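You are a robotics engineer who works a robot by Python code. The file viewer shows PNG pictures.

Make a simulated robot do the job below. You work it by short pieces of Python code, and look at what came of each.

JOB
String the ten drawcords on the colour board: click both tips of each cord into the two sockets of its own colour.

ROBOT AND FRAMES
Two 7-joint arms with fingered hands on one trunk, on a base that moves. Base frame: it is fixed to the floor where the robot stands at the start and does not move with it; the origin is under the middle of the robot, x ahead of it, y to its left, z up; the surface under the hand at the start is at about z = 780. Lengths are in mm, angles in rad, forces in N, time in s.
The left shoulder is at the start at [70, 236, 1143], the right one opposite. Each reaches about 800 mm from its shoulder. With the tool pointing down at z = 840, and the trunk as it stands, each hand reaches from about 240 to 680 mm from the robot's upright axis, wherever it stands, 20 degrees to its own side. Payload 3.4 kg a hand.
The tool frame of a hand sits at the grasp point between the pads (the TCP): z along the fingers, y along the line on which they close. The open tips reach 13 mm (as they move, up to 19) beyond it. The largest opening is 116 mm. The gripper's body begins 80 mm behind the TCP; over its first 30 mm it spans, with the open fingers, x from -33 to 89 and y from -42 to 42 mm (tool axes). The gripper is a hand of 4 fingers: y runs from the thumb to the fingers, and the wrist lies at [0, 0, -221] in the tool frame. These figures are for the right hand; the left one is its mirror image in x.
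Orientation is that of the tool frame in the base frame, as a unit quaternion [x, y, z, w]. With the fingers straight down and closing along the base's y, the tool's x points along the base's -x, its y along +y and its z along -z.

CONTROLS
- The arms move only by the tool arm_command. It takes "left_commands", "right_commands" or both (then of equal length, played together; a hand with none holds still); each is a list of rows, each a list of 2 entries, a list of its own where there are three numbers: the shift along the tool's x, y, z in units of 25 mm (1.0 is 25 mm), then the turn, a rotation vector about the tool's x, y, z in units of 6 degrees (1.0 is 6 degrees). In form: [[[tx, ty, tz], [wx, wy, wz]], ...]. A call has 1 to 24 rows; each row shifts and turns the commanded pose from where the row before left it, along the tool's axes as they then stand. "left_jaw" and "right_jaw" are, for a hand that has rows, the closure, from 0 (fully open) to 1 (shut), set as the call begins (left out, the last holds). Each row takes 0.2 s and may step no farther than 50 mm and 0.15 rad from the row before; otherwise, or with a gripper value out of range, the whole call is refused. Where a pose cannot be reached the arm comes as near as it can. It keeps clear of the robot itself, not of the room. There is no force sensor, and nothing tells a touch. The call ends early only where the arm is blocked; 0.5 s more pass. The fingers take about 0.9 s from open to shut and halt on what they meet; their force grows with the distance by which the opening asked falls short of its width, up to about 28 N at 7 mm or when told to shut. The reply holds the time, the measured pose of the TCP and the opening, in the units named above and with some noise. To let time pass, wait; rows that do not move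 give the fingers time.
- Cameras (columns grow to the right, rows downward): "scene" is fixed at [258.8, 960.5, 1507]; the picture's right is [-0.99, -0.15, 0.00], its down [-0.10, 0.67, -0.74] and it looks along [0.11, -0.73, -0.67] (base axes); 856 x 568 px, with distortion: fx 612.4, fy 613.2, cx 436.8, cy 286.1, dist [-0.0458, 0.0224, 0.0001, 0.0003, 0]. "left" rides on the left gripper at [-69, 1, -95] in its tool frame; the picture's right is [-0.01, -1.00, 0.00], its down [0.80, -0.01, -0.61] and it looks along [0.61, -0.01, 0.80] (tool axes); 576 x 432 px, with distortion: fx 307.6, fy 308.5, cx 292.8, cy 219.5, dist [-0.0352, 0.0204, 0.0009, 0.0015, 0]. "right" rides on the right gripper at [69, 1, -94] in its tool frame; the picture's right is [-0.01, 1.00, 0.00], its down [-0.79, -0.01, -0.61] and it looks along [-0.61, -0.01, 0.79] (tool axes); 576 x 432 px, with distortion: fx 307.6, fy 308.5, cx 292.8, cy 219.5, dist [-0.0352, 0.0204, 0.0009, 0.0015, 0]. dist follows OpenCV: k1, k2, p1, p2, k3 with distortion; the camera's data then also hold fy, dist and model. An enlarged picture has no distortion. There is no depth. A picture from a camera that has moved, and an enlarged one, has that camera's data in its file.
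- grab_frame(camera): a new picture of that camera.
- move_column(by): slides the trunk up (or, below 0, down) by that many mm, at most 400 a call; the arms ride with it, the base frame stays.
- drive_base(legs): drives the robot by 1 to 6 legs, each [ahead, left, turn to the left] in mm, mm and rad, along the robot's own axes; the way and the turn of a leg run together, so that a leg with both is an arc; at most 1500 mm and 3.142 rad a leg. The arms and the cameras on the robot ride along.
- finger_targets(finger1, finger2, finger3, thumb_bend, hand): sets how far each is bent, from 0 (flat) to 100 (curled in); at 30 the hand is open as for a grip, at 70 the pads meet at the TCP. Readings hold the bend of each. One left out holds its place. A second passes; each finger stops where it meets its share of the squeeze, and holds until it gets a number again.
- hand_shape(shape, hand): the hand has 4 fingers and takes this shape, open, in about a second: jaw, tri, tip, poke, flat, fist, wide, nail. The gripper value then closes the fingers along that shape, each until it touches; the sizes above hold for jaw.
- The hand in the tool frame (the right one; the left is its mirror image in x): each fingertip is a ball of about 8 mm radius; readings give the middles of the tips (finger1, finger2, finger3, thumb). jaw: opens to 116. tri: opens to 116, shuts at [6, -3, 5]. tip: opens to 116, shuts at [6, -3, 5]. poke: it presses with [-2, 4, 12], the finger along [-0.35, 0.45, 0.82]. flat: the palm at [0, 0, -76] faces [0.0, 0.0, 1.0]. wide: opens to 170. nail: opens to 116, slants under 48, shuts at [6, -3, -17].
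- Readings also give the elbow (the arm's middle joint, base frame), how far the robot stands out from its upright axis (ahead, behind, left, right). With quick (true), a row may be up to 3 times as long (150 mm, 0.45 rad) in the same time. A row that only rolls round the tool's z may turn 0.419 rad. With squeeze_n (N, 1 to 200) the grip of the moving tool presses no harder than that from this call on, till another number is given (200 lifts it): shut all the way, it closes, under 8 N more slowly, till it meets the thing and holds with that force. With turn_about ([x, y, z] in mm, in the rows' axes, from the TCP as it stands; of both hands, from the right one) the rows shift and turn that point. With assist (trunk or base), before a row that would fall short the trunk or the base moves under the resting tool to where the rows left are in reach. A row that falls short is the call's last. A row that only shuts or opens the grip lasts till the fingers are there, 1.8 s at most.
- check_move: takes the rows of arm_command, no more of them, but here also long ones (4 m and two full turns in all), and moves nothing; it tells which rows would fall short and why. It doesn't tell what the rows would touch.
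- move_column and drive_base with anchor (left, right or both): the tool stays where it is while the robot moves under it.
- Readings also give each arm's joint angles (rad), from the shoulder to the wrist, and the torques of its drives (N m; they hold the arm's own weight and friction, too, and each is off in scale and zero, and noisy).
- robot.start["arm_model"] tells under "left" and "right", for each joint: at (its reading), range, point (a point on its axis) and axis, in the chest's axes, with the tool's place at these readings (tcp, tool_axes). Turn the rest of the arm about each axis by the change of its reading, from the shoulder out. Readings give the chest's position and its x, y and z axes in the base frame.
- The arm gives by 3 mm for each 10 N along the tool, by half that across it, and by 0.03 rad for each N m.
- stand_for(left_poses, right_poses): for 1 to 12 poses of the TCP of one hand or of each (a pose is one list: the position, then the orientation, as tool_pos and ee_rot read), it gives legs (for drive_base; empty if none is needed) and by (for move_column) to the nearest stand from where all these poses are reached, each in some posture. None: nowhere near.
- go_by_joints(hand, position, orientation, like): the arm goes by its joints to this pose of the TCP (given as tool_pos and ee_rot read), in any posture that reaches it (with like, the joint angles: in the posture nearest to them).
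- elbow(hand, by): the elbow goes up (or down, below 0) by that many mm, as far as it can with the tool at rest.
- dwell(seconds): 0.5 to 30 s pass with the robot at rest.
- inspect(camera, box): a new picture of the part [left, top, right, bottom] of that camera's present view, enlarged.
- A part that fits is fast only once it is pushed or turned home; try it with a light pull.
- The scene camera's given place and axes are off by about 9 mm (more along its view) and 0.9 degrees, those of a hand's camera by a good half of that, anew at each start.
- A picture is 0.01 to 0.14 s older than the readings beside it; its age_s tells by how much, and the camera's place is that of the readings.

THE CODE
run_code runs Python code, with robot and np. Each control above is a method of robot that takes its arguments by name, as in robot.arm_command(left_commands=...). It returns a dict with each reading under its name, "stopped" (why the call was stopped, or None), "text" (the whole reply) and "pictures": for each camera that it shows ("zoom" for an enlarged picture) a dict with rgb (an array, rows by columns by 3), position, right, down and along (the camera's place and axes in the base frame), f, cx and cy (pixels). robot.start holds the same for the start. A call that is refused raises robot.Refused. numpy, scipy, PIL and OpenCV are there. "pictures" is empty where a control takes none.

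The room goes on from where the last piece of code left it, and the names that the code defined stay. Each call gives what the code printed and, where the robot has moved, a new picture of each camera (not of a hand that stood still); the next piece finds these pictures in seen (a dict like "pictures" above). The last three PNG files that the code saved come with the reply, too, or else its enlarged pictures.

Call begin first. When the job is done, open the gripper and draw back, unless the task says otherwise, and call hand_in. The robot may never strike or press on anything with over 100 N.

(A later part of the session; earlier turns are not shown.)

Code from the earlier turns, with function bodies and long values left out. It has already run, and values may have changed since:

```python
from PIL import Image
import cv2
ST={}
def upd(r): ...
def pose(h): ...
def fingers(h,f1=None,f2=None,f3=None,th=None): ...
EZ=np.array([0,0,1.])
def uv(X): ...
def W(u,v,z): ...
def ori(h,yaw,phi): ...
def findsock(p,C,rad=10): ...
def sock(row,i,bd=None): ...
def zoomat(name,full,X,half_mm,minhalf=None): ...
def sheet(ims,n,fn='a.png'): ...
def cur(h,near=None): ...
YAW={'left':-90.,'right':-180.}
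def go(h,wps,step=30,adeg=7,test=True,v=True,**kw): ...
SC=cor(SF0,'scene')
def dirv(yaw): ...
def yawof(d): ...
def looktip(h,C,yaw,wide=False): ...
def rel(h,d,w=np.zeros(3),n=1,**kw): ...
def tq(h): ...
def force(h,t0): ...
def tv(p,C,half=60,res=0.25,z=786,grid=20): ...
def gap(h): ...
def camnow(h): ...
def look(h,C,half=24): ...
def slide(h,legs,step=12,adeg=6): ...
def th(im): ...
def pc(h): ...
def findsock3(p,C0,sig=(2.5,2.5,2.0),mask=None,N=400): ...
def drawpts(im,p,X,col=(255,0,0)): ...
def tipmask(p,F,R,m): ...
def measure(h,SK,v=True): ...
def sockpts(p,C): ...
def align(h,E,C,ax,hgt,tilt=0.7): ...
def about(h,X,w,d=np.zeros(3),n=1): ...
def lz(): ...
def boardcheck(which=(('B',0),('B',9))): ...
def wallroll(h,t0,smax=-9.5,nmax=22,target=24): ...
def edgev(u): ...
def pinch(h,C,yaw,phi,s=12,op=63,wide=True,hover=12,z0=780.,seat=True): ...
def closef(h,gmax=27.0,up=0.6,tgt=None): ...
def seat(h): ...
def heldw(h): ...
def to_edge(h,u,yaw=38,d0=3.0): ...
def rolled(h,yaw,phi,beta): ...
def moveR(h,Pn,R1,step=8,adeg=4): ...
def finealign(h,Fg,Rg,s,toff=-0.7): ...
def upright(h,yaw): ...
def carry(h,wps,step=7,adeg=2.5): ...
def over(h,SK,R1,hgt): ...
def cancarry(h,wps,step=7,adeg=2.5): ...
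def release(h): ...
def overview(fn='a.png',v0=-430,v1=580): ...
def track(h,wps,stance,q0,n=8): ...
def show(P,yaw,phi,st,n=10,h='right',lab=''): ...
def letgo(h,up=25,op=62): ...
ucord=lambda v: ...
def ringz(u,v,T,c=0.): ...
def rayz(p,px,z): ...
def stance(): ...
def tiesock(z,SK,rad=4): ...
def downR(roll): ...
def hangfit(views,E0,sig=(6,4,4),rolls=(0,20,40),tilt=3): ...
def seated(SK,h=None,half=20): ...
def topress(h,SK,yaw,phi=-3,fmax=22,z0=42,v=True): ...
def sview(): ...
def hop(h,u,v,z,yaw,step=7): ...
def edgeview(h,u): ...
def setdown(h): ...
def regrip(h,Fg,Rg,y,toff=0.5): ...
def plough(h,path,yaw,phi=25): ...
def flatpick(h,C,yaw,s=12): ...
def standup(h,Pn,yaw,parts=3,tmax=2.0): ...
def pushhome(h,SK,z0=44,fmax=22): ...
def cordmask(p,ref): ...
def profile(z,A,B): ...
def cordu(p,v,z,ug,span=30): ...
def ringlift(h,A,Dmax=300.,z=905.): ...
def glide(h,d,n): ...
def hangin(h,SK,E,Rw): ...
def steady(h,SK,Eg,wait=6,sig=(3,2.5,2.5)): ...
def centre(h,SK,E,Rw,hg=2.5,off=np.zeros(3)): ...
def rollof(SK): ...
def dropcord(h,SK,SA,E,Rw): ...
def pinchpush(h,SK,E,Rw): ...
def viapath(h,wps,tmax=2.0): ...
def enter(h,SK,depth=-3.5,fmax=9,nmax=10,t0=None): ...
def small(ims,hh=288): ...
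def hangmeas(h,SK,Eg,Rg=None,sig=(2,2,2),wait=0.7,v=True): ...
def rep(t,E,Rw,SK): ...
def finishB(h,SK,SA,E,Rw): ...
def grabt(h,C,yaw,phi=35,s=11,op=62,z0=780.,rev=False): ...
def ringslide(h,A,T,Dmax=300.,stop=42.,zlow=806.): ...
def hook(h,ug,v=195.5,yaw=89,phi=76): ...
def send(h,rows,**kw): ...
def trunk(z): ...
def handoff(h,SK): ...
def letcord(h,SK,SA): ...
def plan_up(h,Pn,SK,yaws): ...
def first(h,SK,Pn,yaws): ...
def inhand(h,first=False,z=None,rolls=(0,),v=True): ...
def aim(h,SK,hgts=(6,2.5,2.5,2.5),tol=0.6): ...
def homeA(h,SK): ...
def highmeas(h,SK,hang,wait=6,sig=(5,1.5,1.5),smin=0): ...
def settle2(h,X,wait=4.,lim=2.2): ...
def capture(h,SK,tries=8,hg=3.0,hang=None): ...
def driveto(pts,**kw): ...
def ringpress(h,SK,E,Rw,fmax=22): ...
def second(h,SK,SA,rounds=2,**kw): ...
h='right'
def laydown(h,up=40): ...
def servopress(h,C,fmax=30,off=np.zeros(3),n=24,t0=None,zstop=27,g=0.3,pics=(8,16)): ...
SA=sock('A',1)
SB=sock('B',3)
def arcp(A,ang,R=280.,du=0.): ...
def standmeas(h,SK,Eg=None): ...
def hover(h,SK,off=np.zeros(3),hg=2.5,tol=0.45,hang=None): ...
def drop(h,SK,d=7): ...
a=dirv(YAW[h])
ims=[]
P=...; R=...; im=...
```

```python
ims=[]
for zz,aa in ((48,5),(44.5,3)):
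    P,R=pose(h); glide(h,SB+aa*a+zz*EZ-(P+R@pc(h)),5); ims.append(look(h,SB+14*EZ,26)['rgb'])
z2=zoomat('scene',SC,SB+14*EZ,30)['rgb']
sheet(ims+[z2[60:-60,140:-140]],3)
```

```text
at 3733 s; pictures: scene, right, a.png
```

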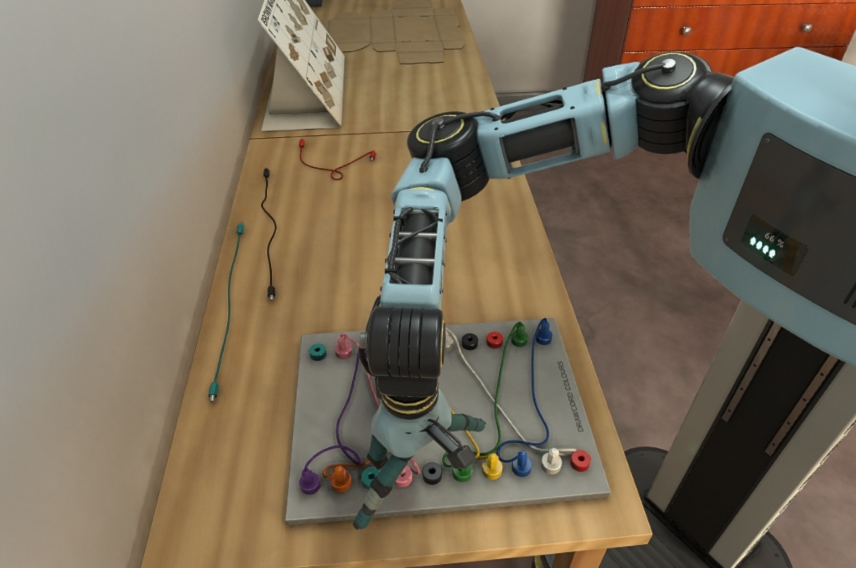

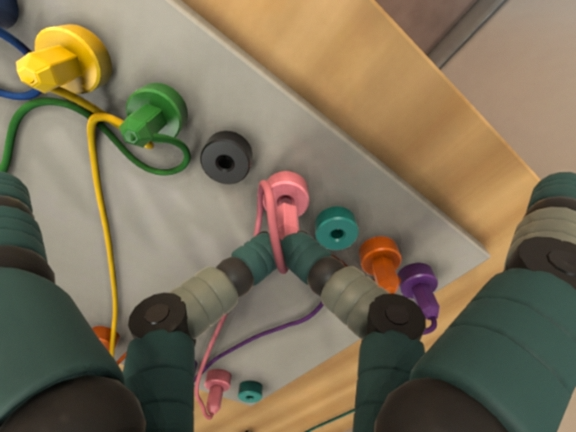

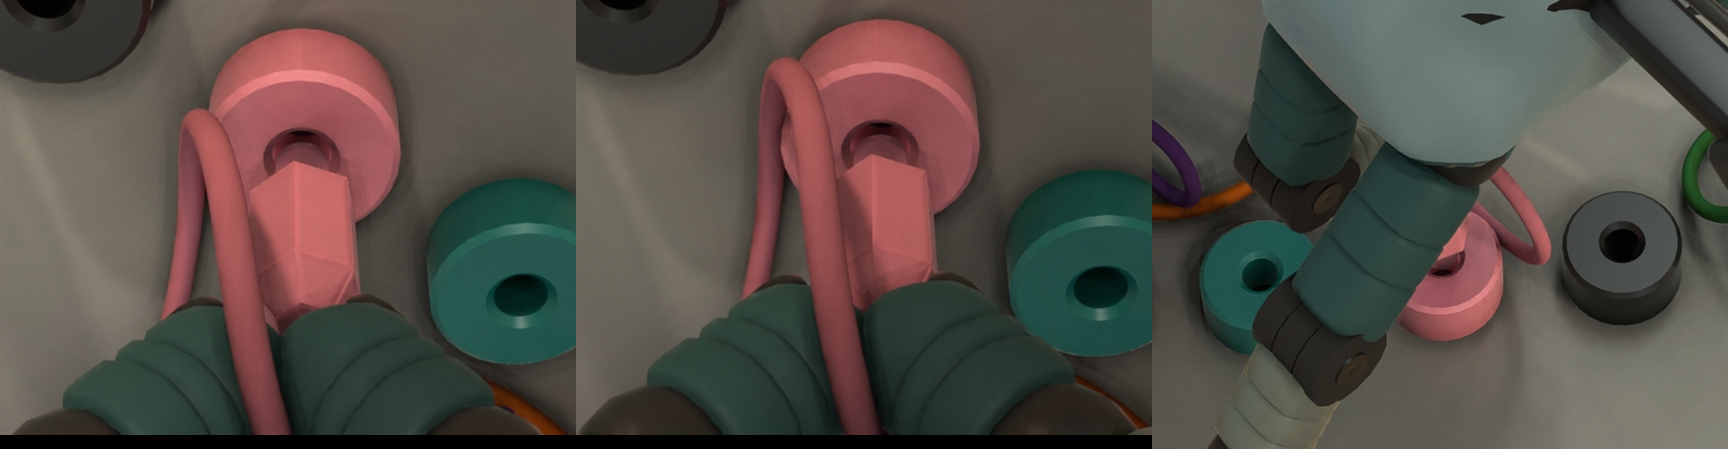

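```python
z=look(h,SB+14*EZ,28); P,R=pose(h); C,sc=findsock(z,SB,4); print(uv(C-SB),sc,uv(P+R@pc(h)-C))
glide(h,C+44*EZ+0.5*a+0.7*dirv(YAW[h]-90)-(P+R@pc(h)),5); t0=tq(h); log=[]; ims=[look(h,SB+14*EZ,28)['rgb']]
for k in range(26):
    rel(h,-(1.6 if not log or log[-1][1]<14 else 1.3)*EZ); f=force(h,t0); P,R=pose(h); log.append(((P+R@pc(h))[2]-SB[2],-f[2],gap(h)))
    if len(ims)==1 and log[-1][0]<39 or len(ims)==2 and log[-1][0]<35: ims.append(look(h,SB+14*EZ,28)['rgb'])
    if -f[2]>22 or log[-1][0]<27 or (log[-1][0]<33 and max(l[1] for l in log)<3): break
ims.append(look(h,SB+14*EZ,28)['rgb'])
print(' press',' '.join('%.1f/%.0f'%l[:2] for l in log),'gap %.1f'%gap(h))
rel(h,14*EZ,n=3)
sheet(small(ims),4,'c.png')
```

```text
[1.06 0.84 0.  ] 19.305485 [-4.31  3.59 45.47]
 press 42.9/1 41.7/0 38.7/2 38.6/3 36.0/4 35.2/5 35.0/5 34.6/7 31.2/6 31.0/6 29.8/7 29.1/12 29.0/14 29.5/16 29.4/20 29.2/22 gap 11.4
at 3745 s; pictures: scene, right, c.png
```

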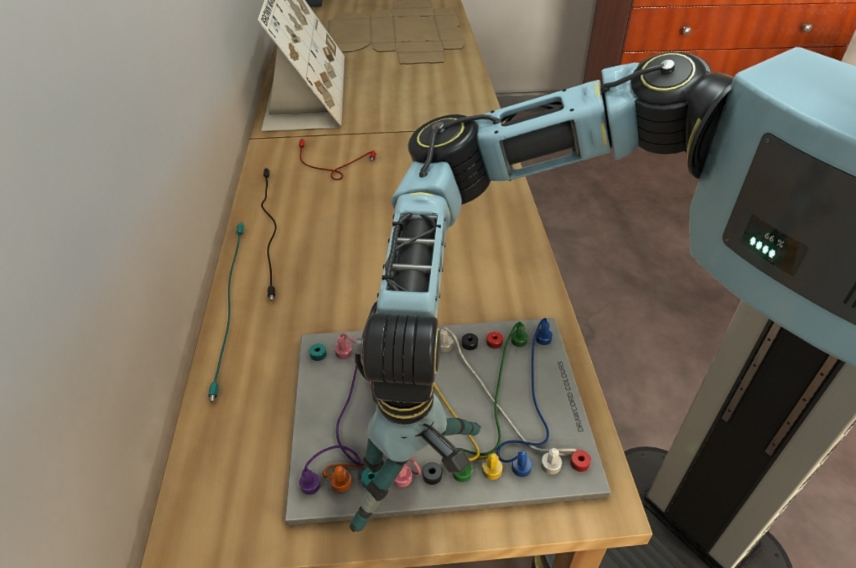

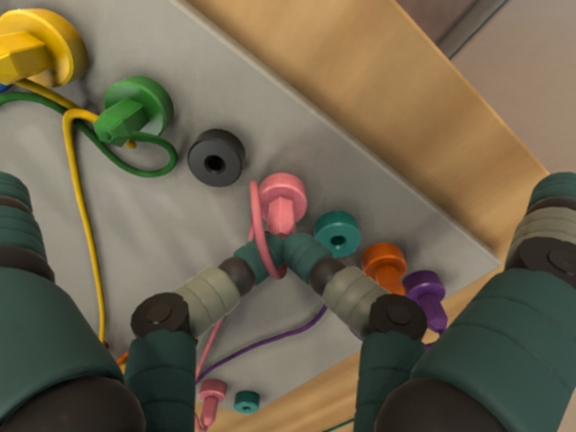

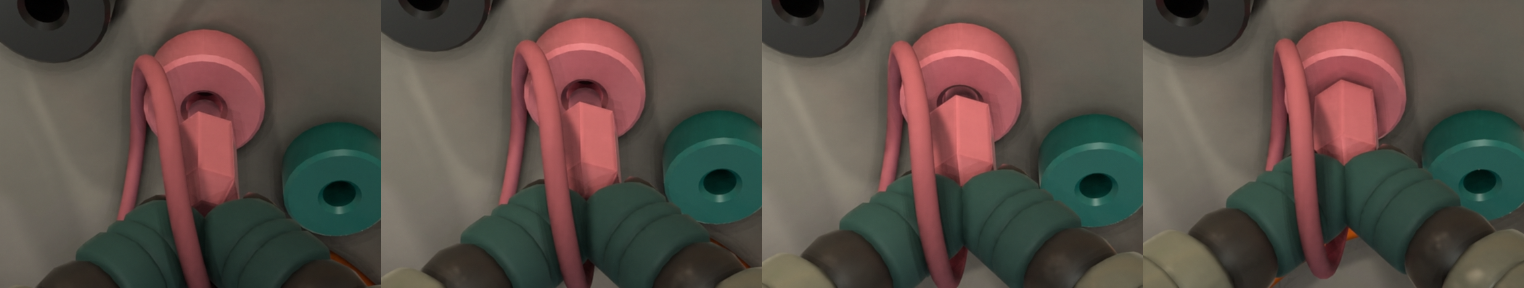

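```python
i2=letcord(h,SB,SA); Image.fromarray(i2).save('b.png')
```

```text
shoulder-socket [ 0.22 -0.08 -0.23] axis [-0.02 -0.01 -1.  ] sc 5.05
at 3752 s; pictures: scene, right, b.png
```

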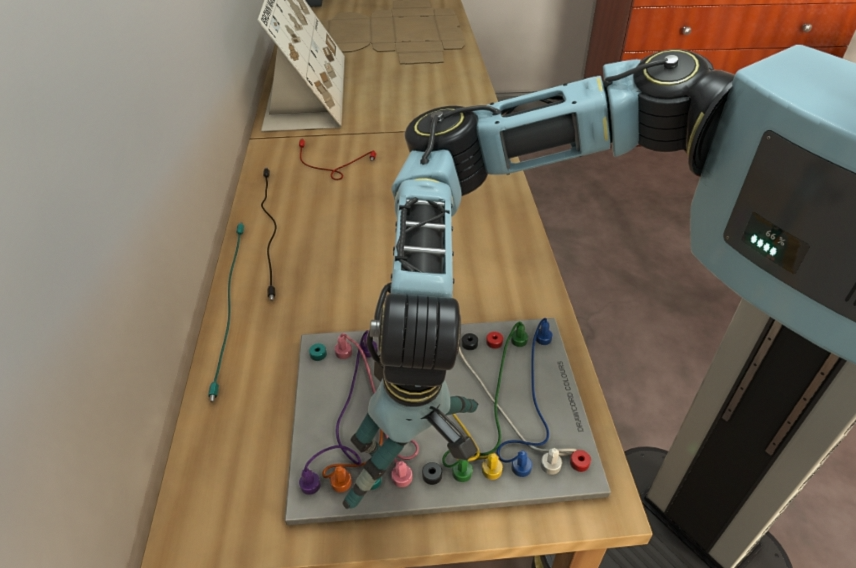

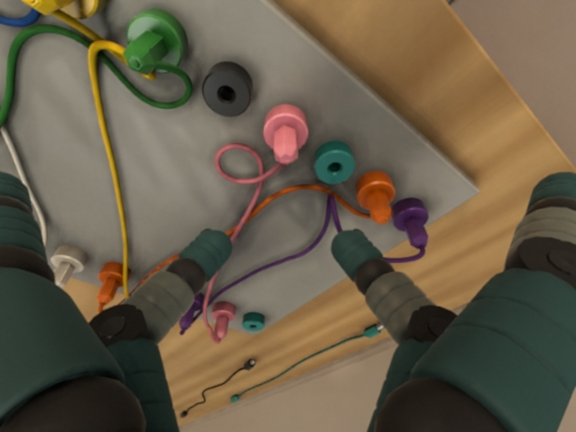

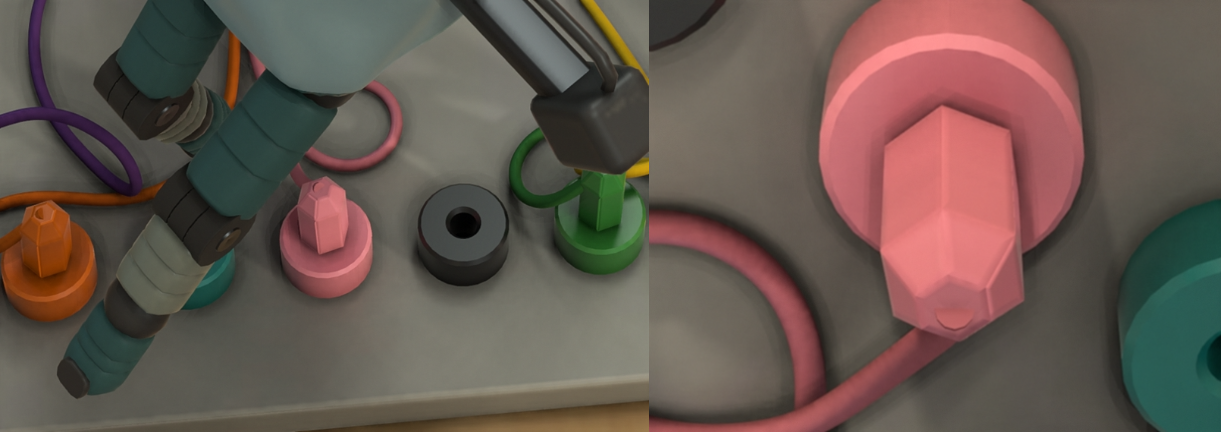

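```python
rel(h,(930-cur(h)[0][2])*EZ,n=4)
driveto([(-45,378,0),(-45,200),(150,50)])
trunk(1150)
SA=sock('A',6); SB=sock('B',4)
fingers(h,f2=60,f3=60)
go(h,[(W(680,70,890),100,35),(W(701,77,835),95,70)])
im=flatpick(h,W(701,92,786),95,s=11.5)
Image.fromarray(im).save('a.png')
print(np.array(ST['right_joint angles']),uv(np.array(ST['right_elbow'])))
```

```text
base -39 379 -0 pinch [458.44 160.2  930.46] q [ 1.31  0.72 -1.32  1.69  1.28 -1.77  0.81]
 base -46 202 0 pinch [454.32 -18.54 928.66] q [ 1.31  0.72 -1.32  1.69  1.28 -1.77  0.81]
 base 149 49 -0 pinch [ 648.88 -170.2   930.51] q [ 1.31  0.72 -1.32  1.69  1.28 -1.77  0.81]
 chest z 1151
right pinch [698.15  77.18 834.9 ] err [-2.85  0.18 -0.1 ] yaw 94.8 phi 70.2 q [ 0.83  0.24 -0.79  0.91  1.93 -1.24  0.02] elb [ 432. -233.  978.]
 tip front [698.71 102.79 787.1 ] yaw 98.4 pitch -1.8 roll 2.1 score 4.07
Traceback (most recent call last):
  File "code235", line 7, in <module>
    im=flatpick(h,W(701,92,786),95,s=11.5)
  File "code126", line 2, in flatpick
    y,im,t0=pinch(h,C,yaw,80,s=s)
            ~~~~~^^^^^^^^^^^^^^^^
  File "code69", line 11, in pinch
    go(h,[(G,y,phi)],step=15,v=False)
    ~~^^^^^^^^^^^^^^^^^^^^^^^^^^^^^^^
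  File "code13", line 28, in go
    if not ok: raise Halt(t)
               ^^^^^^^^^^^^^
Halt: right hand would fall short: row 2 (row 2: the arm is stretched; short by 11.0 mm and 0.052 rad; the last pose is in reach with the trunk moved by -150.0 mm; with assist the robot looks for a place from which the rows are in reach)
at 3766 s; pictures: scene, right, left, 5132_zoom.png
```

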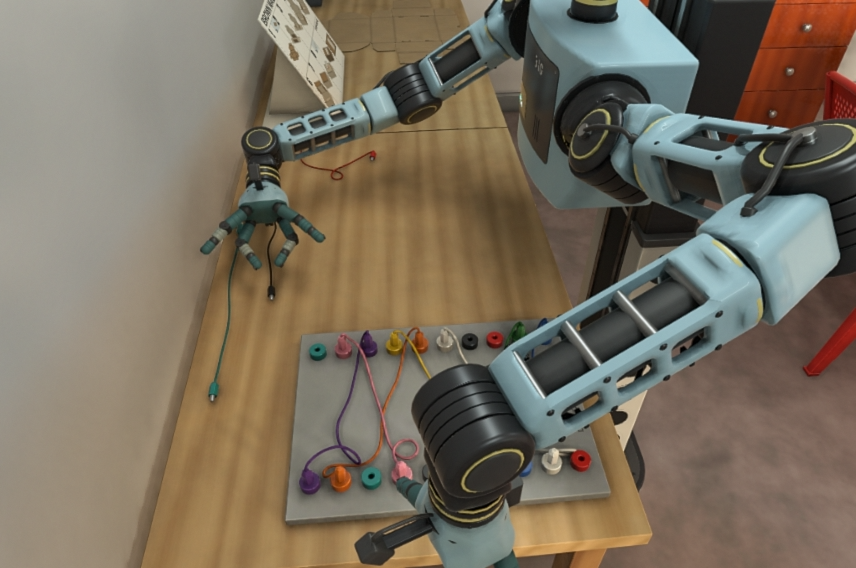

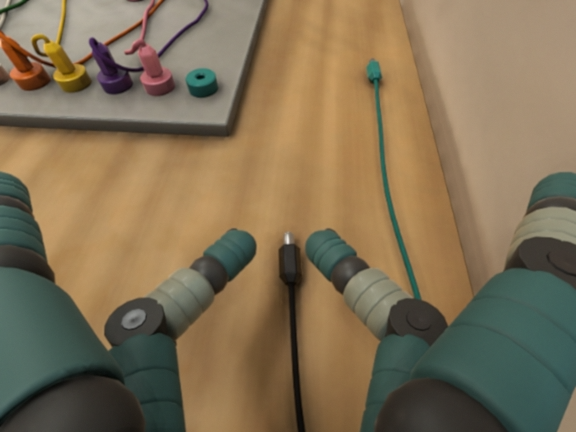

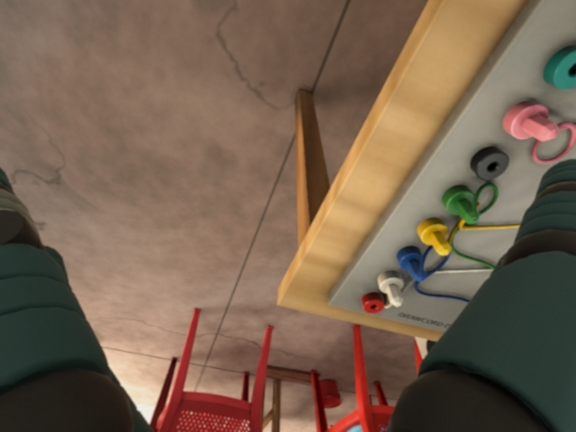

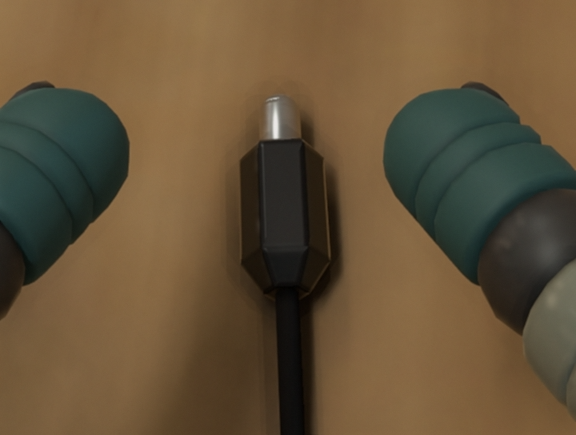

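```python
p=camnow(h); print([uv(rayz(p,px,780)).round() for px in ((406,10),(440,160),(468,285))])
go(h,[(W(697,85,840),97,35)])
y,im=grabt(h,W(700,93,786),98,phi=35,s=12)
print(gap(h)); Image.fromarray(look(h,cur(h)[0],30)['rgb']).save('a.png')
```

```text
[array([806., 428., 780.]), array([806., 190., 780.]), array([806.,  90., 780.])]
right pinch [698.49  84.41 841.13] err [ 1.49 -0.59  1.13] yaw 97.3 phi 34.9 q [ 1.11  0.2  -1.14  1.05  1.53 -1.27  0.54] elb [ 469. -217. 1041.]
 tip front [699.57 103.08 785.05] yaw 98.1 pitch 0.0 roll 2.2 score 4.83
 tip front [703.02 104.58 784.05] yaw 97.8 pitch -2.3 roll -18.3 score 4.09
 press 8 [703.3   92.12 791.1 ] [  1.87   1.49 -11.03]
 closed 0 [-19.3  11.8   6.8 -18.8 -10.4   7.4]
22.200000000000003
at 3777 s; pictures: scene, right, a.png
```

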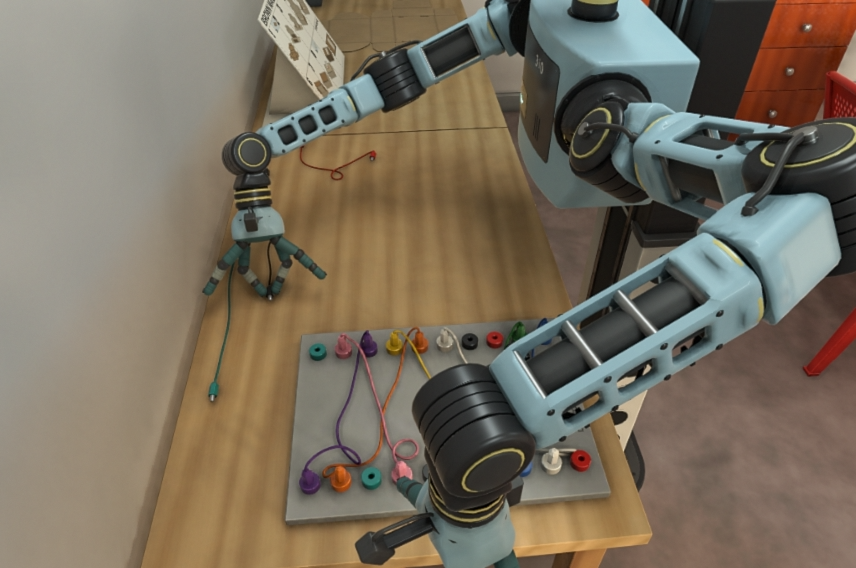

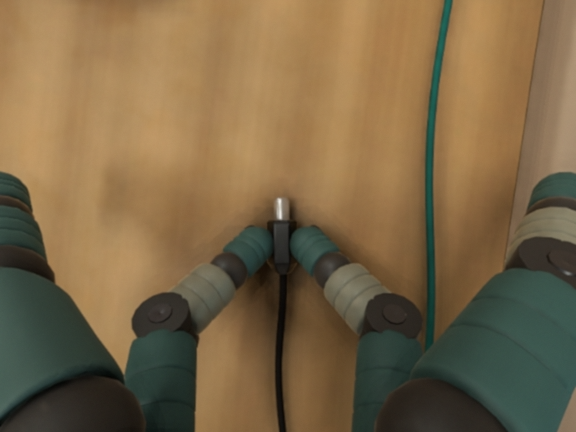

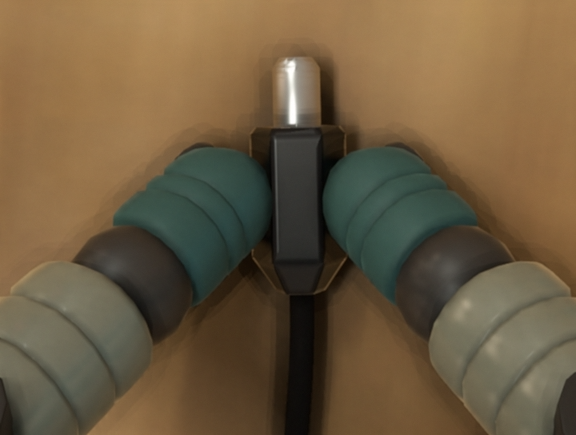

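```python
slide(h,[(660,90,100),(520,85,112),(400,100,112),(385,150,95),(388,138,88)])
i1=look(h,cur(h)[0],40)['rgb']
letgo(h,up=40)
Image.fromarray(i1).save('a.png')
```

```text
slid [661.2   91.46 792.46] gap 20.8
 slid [521.66  83.92 792.58] gap 20.8
 slid [399.23  99.96 792.92] gap 20.3
 slid [383.07 149.85 792.06] gap 21.1
 slid [387.92 139.09 792.23] gap 21.1
at 3789 s; pictures: scene, right, a.png
```

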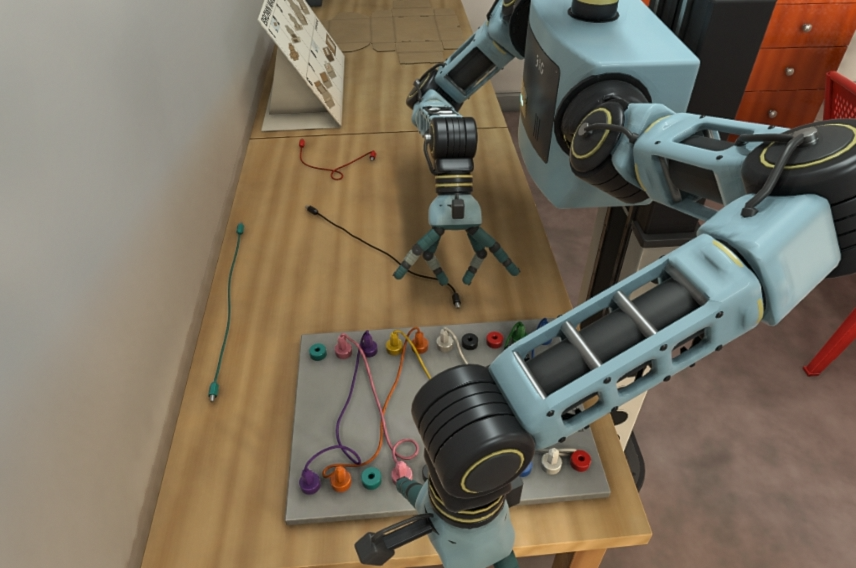

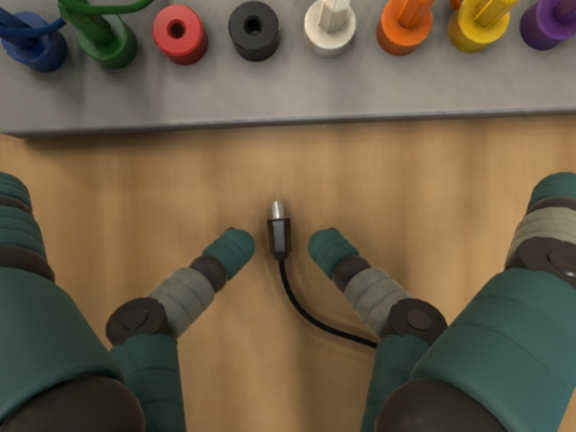

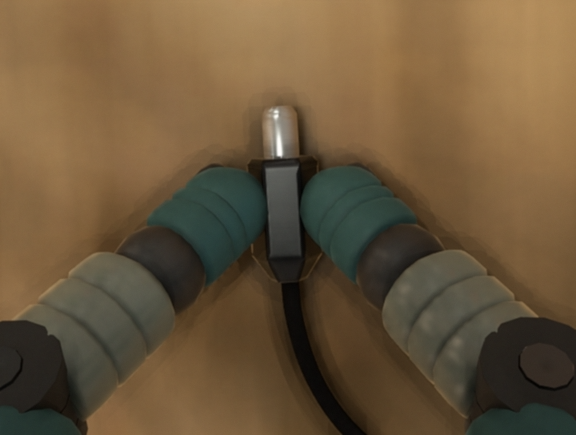

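```python
K2=rayz(SC,(312,210),786); print(uv(K2))
z=zoomat('scene',SC,K2,60); Image.fromarray(tv(z,K2,60)).save('b.png')
go(h,[(W(520,-50,880),115,35),(K2+W(0,0,55)-W(0,0,0)-10*dirv(130),130,35)])
Fg,Rg,y,im=looktip(h,K2,-50,True); Image.fromarray(im).save('a.png')
```

```text
[ 644.2  -137.36  786.  ]
right pinch [ 652.16 -144.39  841.37] err [1.53 0.64 0.37] yaw 129.8 phi 35.2 q [ 1.05  0.63 -1.03  1.14  1.7  -1.75 -0.24] elb [ 432. -328. 1048.]
 tip front [ 654.38 -146.57  784.51] yaw -45.0 pitch 1.5 roll 3.9 score 5.10
at 3792 s; pictures: scene, right, b.png, a.png
```

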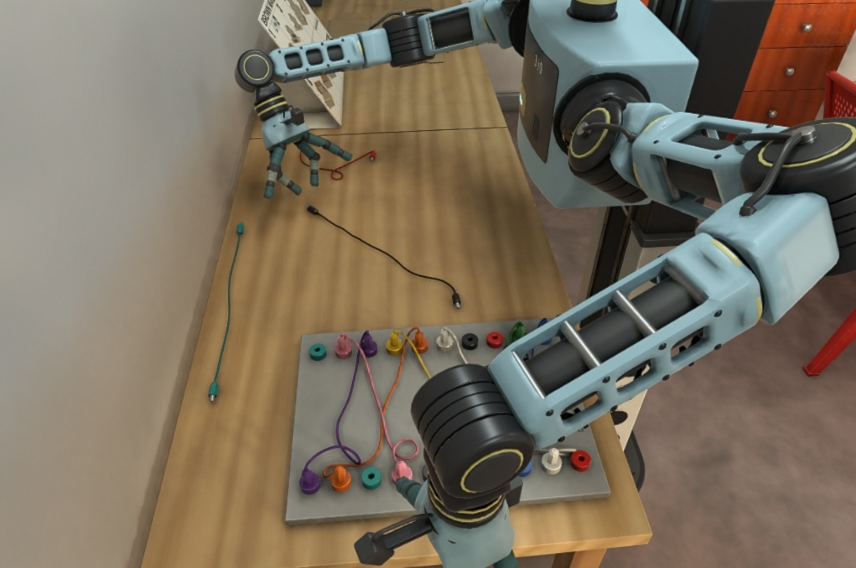

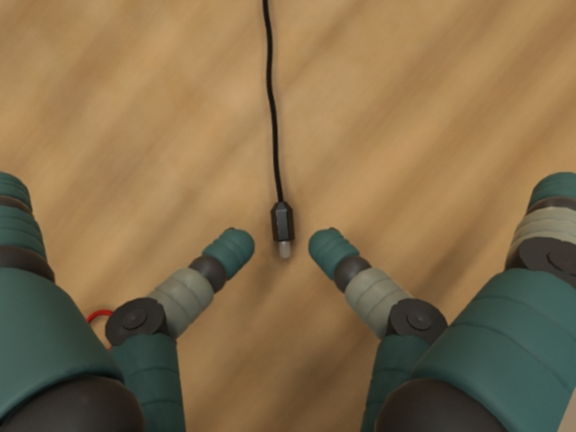

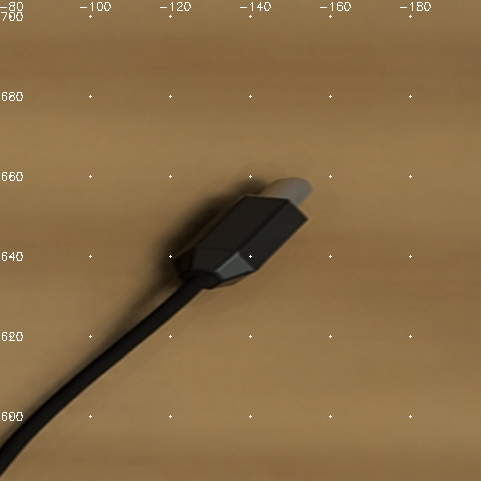

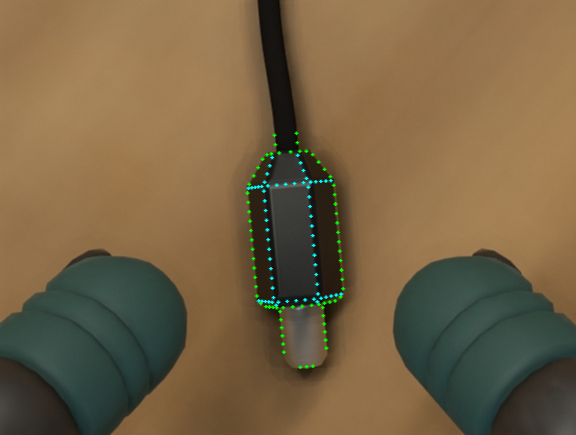

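```python
y,im=grabt(h,Fg-10*Rg[:,0],-45,phi=25,s=11,rev=True)
print(gap(h))
slide(h,[(590,-165,125),(510,-192,110),(420,-205,96)])
letgo(h,up=60)
```

```text
tip front [ 654.38 -146.55  784.65] yaw -45.0 pitch 1.6 roll 3.8 score 5.04
 tip front [ 652.15 -146.82  782.26] yaw -45.2 pitch -1.1 roll 3.3 score 5.14
 press 8 [ 647.23 -136.99  789.48] [-0.86 -1.23 -7.18]
 closed 0 [-19.1   6.9   4.5 -19.3 -13.3   7.1]
20.200000000000003
 slid [ 591.72 -162.66  794.3 ] gap 22.4
 slid [ 510.24 -191.83  794.16] gap 20.7
 slid [ 420.51 -204.29  792.93] gap 20.4
at 3812 s; pictures: scene, right, 5175_zoom.png, 5179_zoom.png
```

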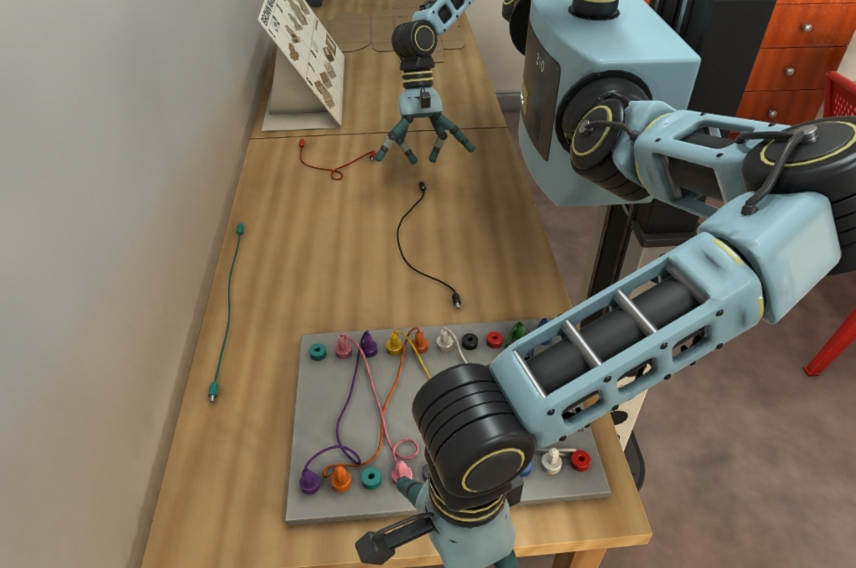

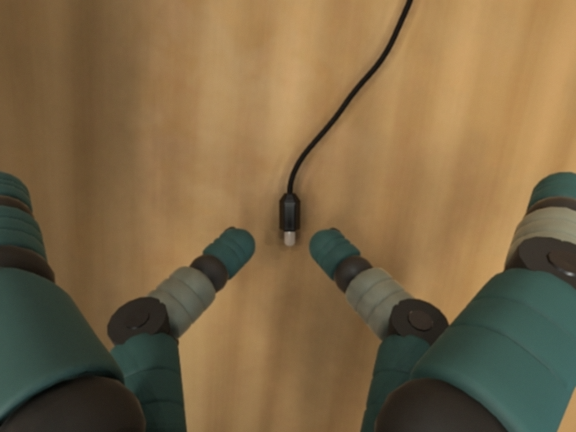

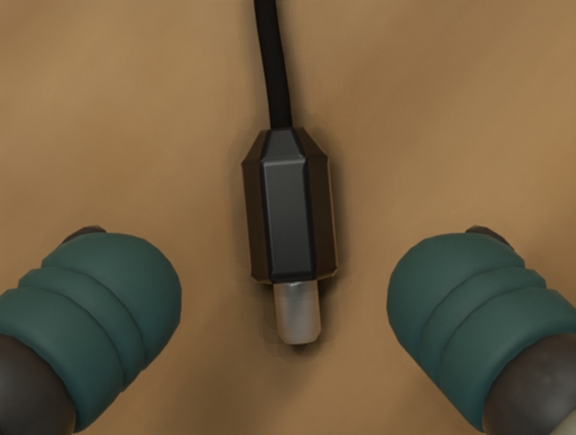

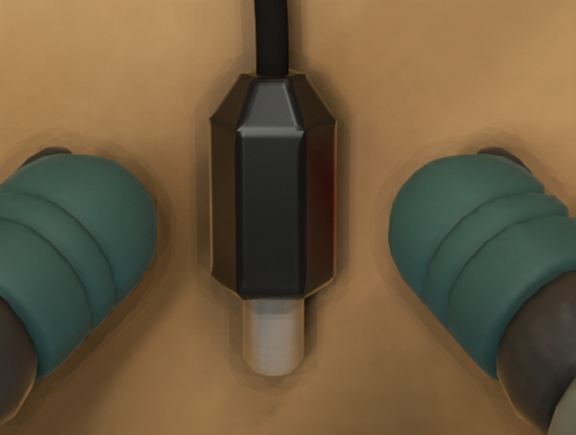

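```python
driveto([(-75,120),(-75,285)])
go(h,[(W(385,100,880),90,45),(W(387,124,835),88,70)])
im=flatpick(h,W(388,140,786),88,s=11.5)
Image.fromarray(im).save('a.png')
print(np.array(ST['right_joint angles']),uv(np.array(ST['right_elbow'])))
```

```text
Traceback (most recent call last):
  File "code240", line 1, in <module>
    driveto([(-75,120),(-75,285)])
    ~~~~~~~^^^^^^^^^^^^^^^^^^^^^^^
  File "code178", line 3, in driveto
    if not kw and cur('right')[0][2]<890: rel('right',(900-cur('right')[0][2])*EZ,n=4)
                                          ~~~^^^^^^^^^^^^^^^^^^^^^^^^^^^^^^^^^^^^^^^^^
  File "code22", line 9, in rel
    return send(h,rows_from(p0,R0,ps),**kw)
  File "code163", line 6, in send
    if 'out of reach' in r['text']: raise Halt(' '.join(l for l in r['text'].split('\n') if 'reach' in l))
                                    ^^^^^^^^^^^^^^^^^^^^^^^^^^^^^^^^^^^^^^^^^^^^^^^^^^^^^^^^^^^^^^^^^^^^^^
Halt: right hand out of reach, approached as far as the arm can: row 4 (row 4: joint 4 at its end (1 is at the shoulder); short by 13.0 mm and 0.0 rad)
at 3813 s; pictures: scene, right
```

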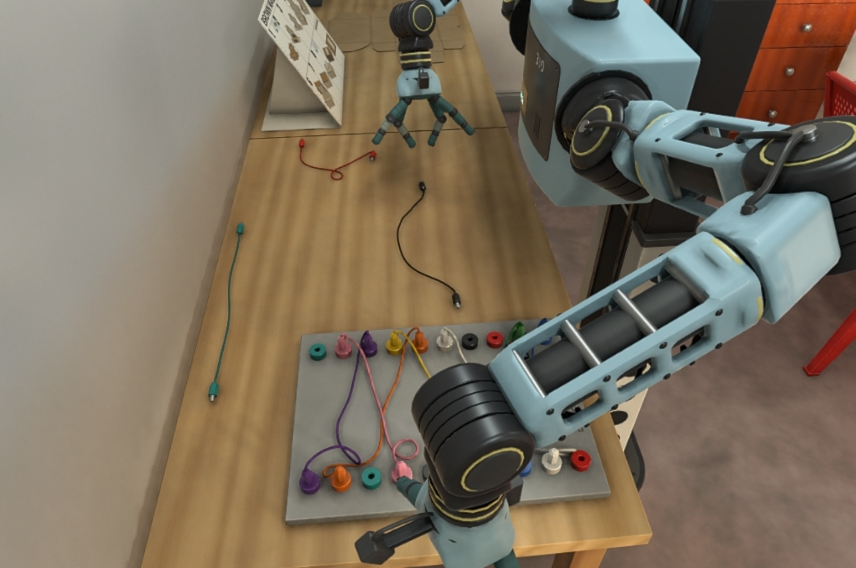

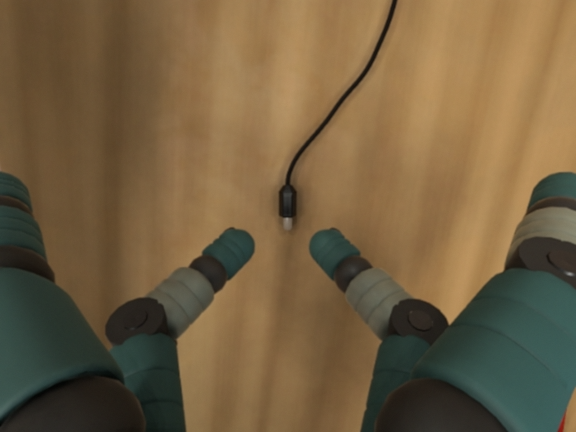

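```python
go(h,[(W(500,-170,885),95,30),(W(600,-90,905),90,40)])
driveto([(-75,120),(-75,285)])
go(h,[(W(387,124,835),88,70)])
im=flatpick(h,W(388,140,786),88,s=11.5)
Image.fromarray(im).save('a.png')
print(np.array(ST['right_joint angles']),uv(np.array(ST['right_elbow'])))
```

```text
right pinch [601.7  -87.89 904.48] err [ 1.7   2.11 -0.52] yaw 90.0 phi 40.3 q [ 0.87  0.99 -0.92  1.88  1.77 -1.24  0.69] elb [ 362. -406. 1056.]
 base -74 119 -0 pinch [376.63 -18.55 904.37] q [ 0.87  1.   -0.92  1.88  1.77 -1.24  0.69]
 base -73 287 0 pinch [376.51 151.42 905.6 ] q [ 0.87  1.   -0.92  1.88  1.77 -1.24  0.69]
right pinch [386.15 122.29 834.91] err [-0.85 -1.71 -0.09] yaw 87.9 phi 69.9 q [ 0.45  0.94 -0.72  1.49  2.29 -1.15 -0.07] elb [  90. -158. 1002.]
 tip front [384.93 148.   788.13] yaw 93.0 pitch 0.3 roll 0.7 score 4.31
 tip front [386.67 146.57 789.16] yaw 93.5 pitch -0.0 roll 0.6 score 4.22
 press 6 [387.8  133.29 786.5 ] [-1.74  2.21 -8.96]
 fine [-0.41 -0.1 ] closed [-19.8  20.2   7.5 -18.6 -15.3   6. ] [-0.9   0.03 -2.85]
 press 4 [386.73 135.39 786.51] [  0.05   2.18 -12.95]
 closed 1 [-19.1  14.4   6.3 -19.  -10.2   5. ]
 press 3 [386.61 135.01 786.51] [-0.41  0.95 -9.06]
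 held: s -15.0 t 0.7 theta 80.3 roll 4.6 gap 25.0
[ 0.49  0.7  -0.73  1.1   2.33 -1.4  -0.32] [ 119.78 -107.41  963.8 ]
at 3837 s; pictures: scene, right, left, a.png
```

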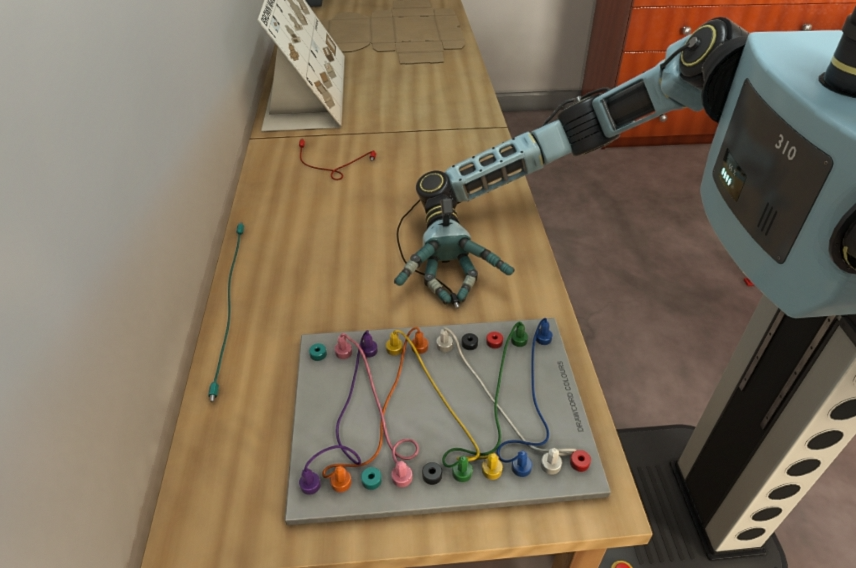

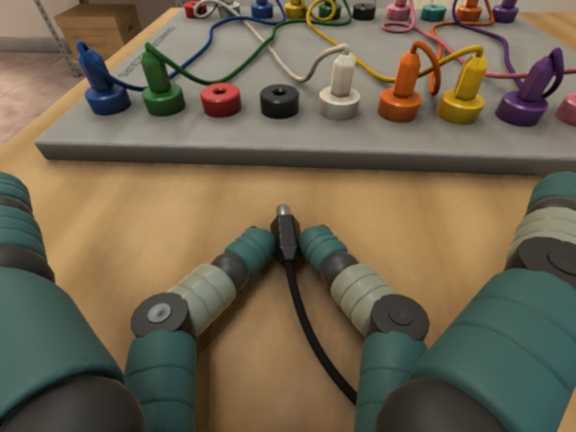

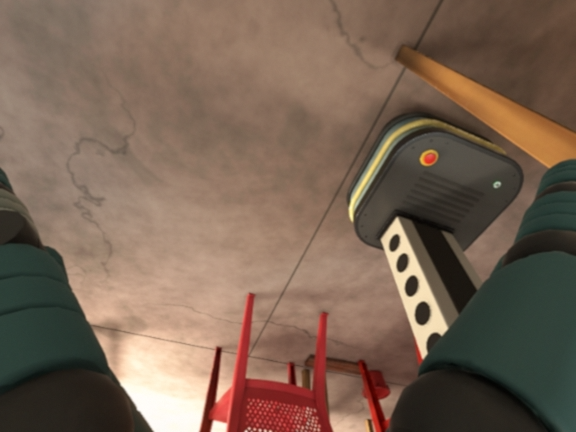

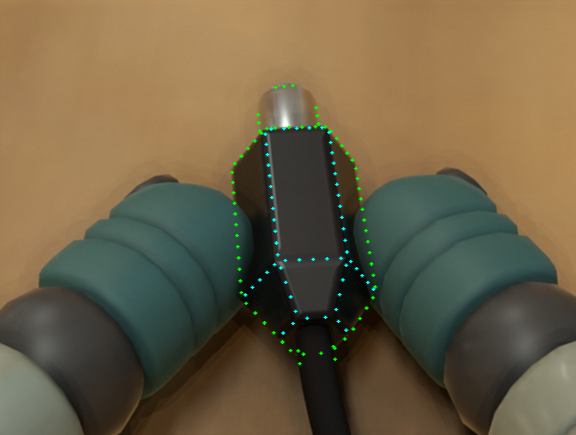

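```python
F,Rw=heldw(h); Q=F-10*Rw[:,0]; yq=yawof(Rw[:,0])
laydown(h,up=30); fingers(h,f2=60,f3=60)
im=flatpick(h,Q,yq,s=9.5)
Image.fromarray(im).save('a.png')
```

```text
press 5 [386.58 134.45 785.8 ] [ 1.55  2.04 -4.53]
 tip front [387.29 152.67 784.75] yaw 99.2 pitch -1.8 roll 3.9 score 5.00
 tip front [387.67 151.03 785.92] yaw 99.6 pitch -1.4 roll 1.9 score 5.03
 press 5 [388.64 141.38 786.1 ] [-0.85  0.4  -7.77]
 fine [-0.26  0.41] closed [-19.2  18.    7.  -20.  -18.2   7.6] [ 0.23  1.22 -3.04]
 press 4 [389.91 142.53 785.81] [  0.49   2.53 -14.47]
 closed 4 [-19.4  13.1   7.  -19.3 -13.5   6. ]
 press 4 [388.9  141.7  785.11] [  0.09   0.44 -11.57]
 held: s -10.8 t 1.4 theta 82.1 roll 3.8 gap 26.6
at 3864 s; pictures: scene, right, a.png
```

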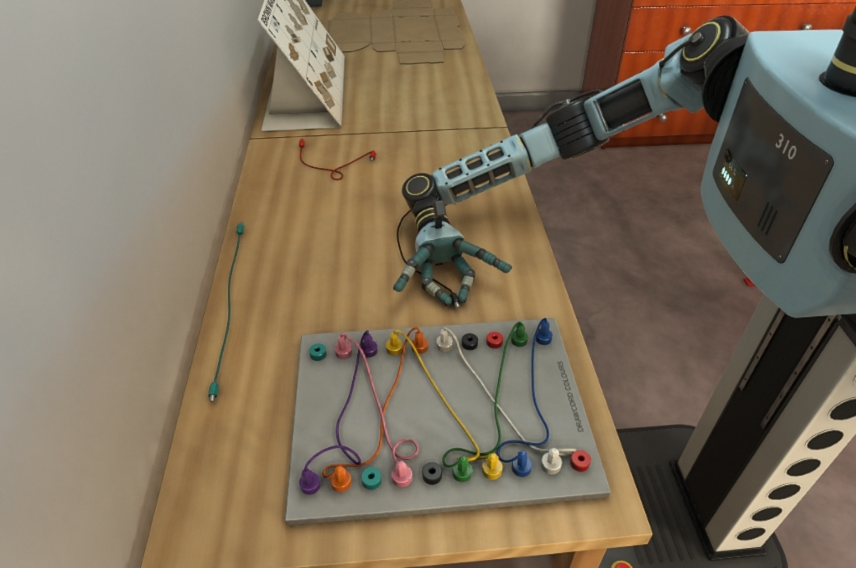

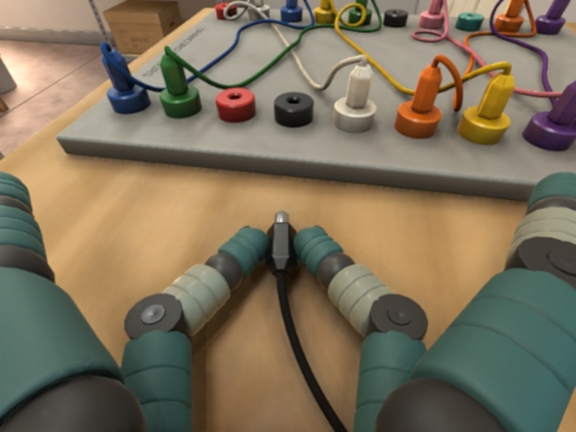

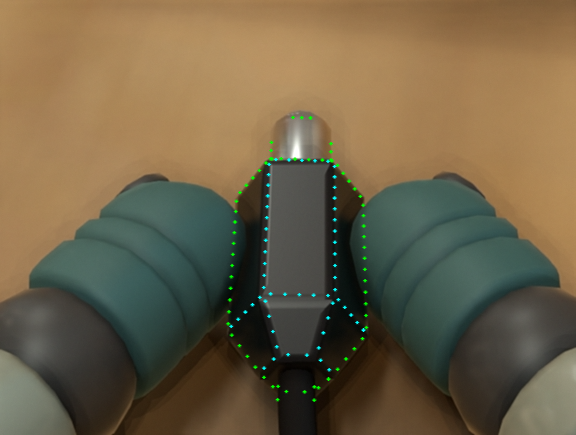

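```python
Pn=W(387,122,814)
via,yw=plan_up(h,Pn,SA,(45,135,165))
im=viapath(h,[(Pn,ori(h,*v_)) for v_ in via]+[(Pn,lambda:upright(h,yw))],tmax=3.5); YAW[h]=yw
Rup=upright(h,yw); Pu=Pn+(848-Pn[2])*EZ; Po=over(h,SA,Rup,12); Pm=Po.copy(); Pm[2]=max(848,Po[2])
carry(h,[(Pu,Rup),(Pm,Rup),(Po,Rup)],step=7,adeg=2)
e,im1=aim(h,SA)
z2=zoomat('scene',SC,SA+14*EZ,30)['rgb']
sheet([im,im1,z2[60:-60,140:-140]],3)
```

```text
way [(45, 20)] 45
 at [387.11 120.97 813.97] q [ 0.87  0.93 -1.15  1.96  1.09 -1.23  1.74] gap 26.6
 held: s -10.6 t 2.2 theta 78.5 roll -3.1 gap 26.6
 at [385.17 124.51 812.06] q [ 1.09  0.5  -1.29  1.5   1.15 -1.77  1.72] gap 26.6
 held: s -9.0 t 0.3 theta 82.7 roll -6.0 gap 26.6
 at [378.25 248.25 842.07] q [ 1.16  0.2  -1.31  1.38  1.16 -1.78  1.9 ] gap 26.6
 pin-hole [ 1.55  0.64 14.58] axis [-0.02 -0.01] t -0.4 s -8.3 gap 26.6
 pin-hole [0.57 0.2  6.79] axis [-0.02 -0.01] t -0.7 s -8.1 gap 26.6
  fit jumped 2.8, kept the old one
 pin-hole [-0.42  0.38  2.08] axis [-0. -0.] t -0.3 s -7.0 gap 26.6
at 3883 s; pictures: scene, right, a.png
```

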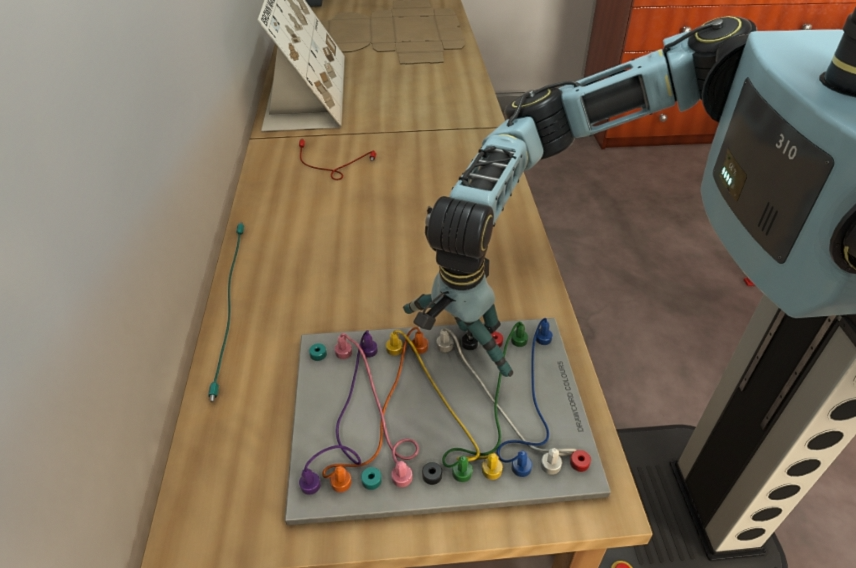

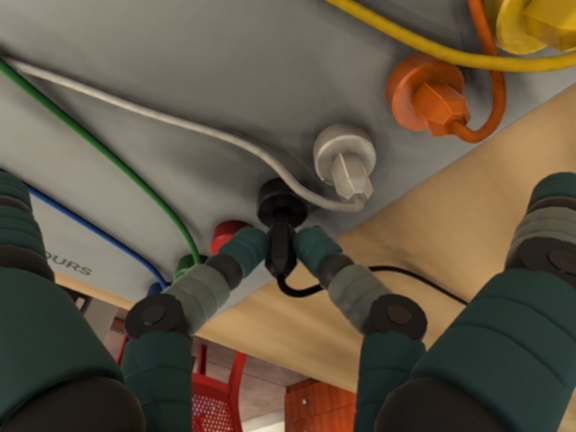

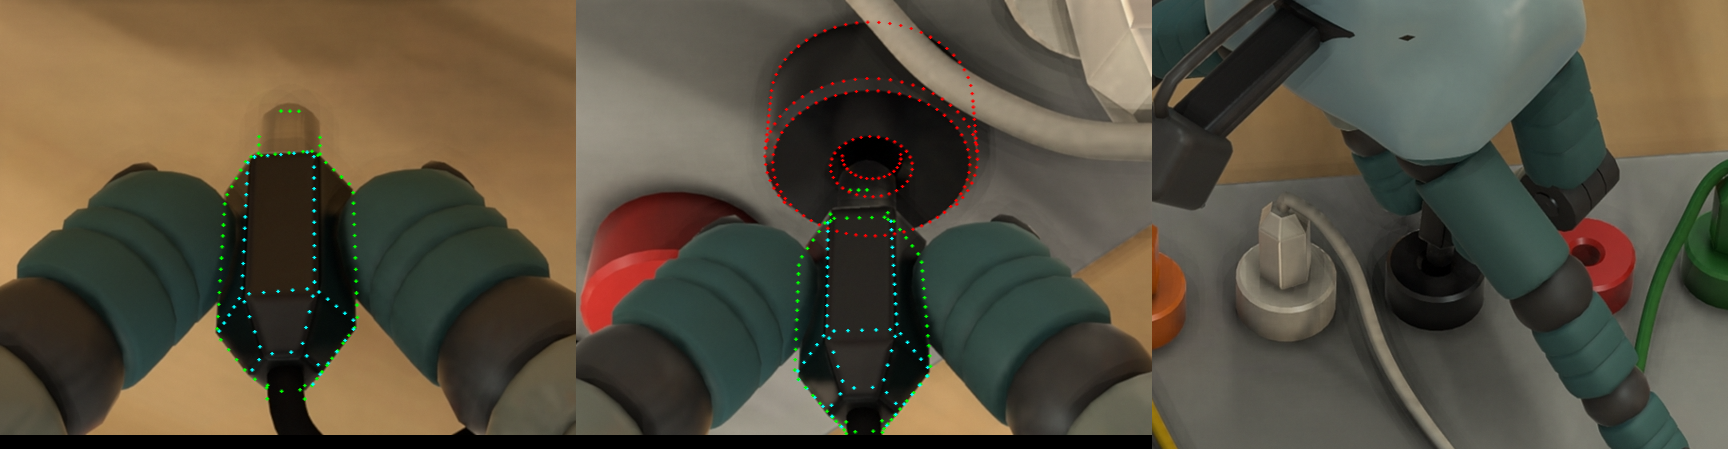

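```python
def gam(a,g=0.45): return (255*(a/255.)**g).astype(np.uint8)
z=look(h,SA+12*EZ,22); z2=zoomat('scene',SC,SA+10*EZ,20)
sheet([cv2.resize(gam(z['rgb']),(768,576)),gam(z2['rgb'])],2)
```

```text
at 3883 s; pictures: a.png
```

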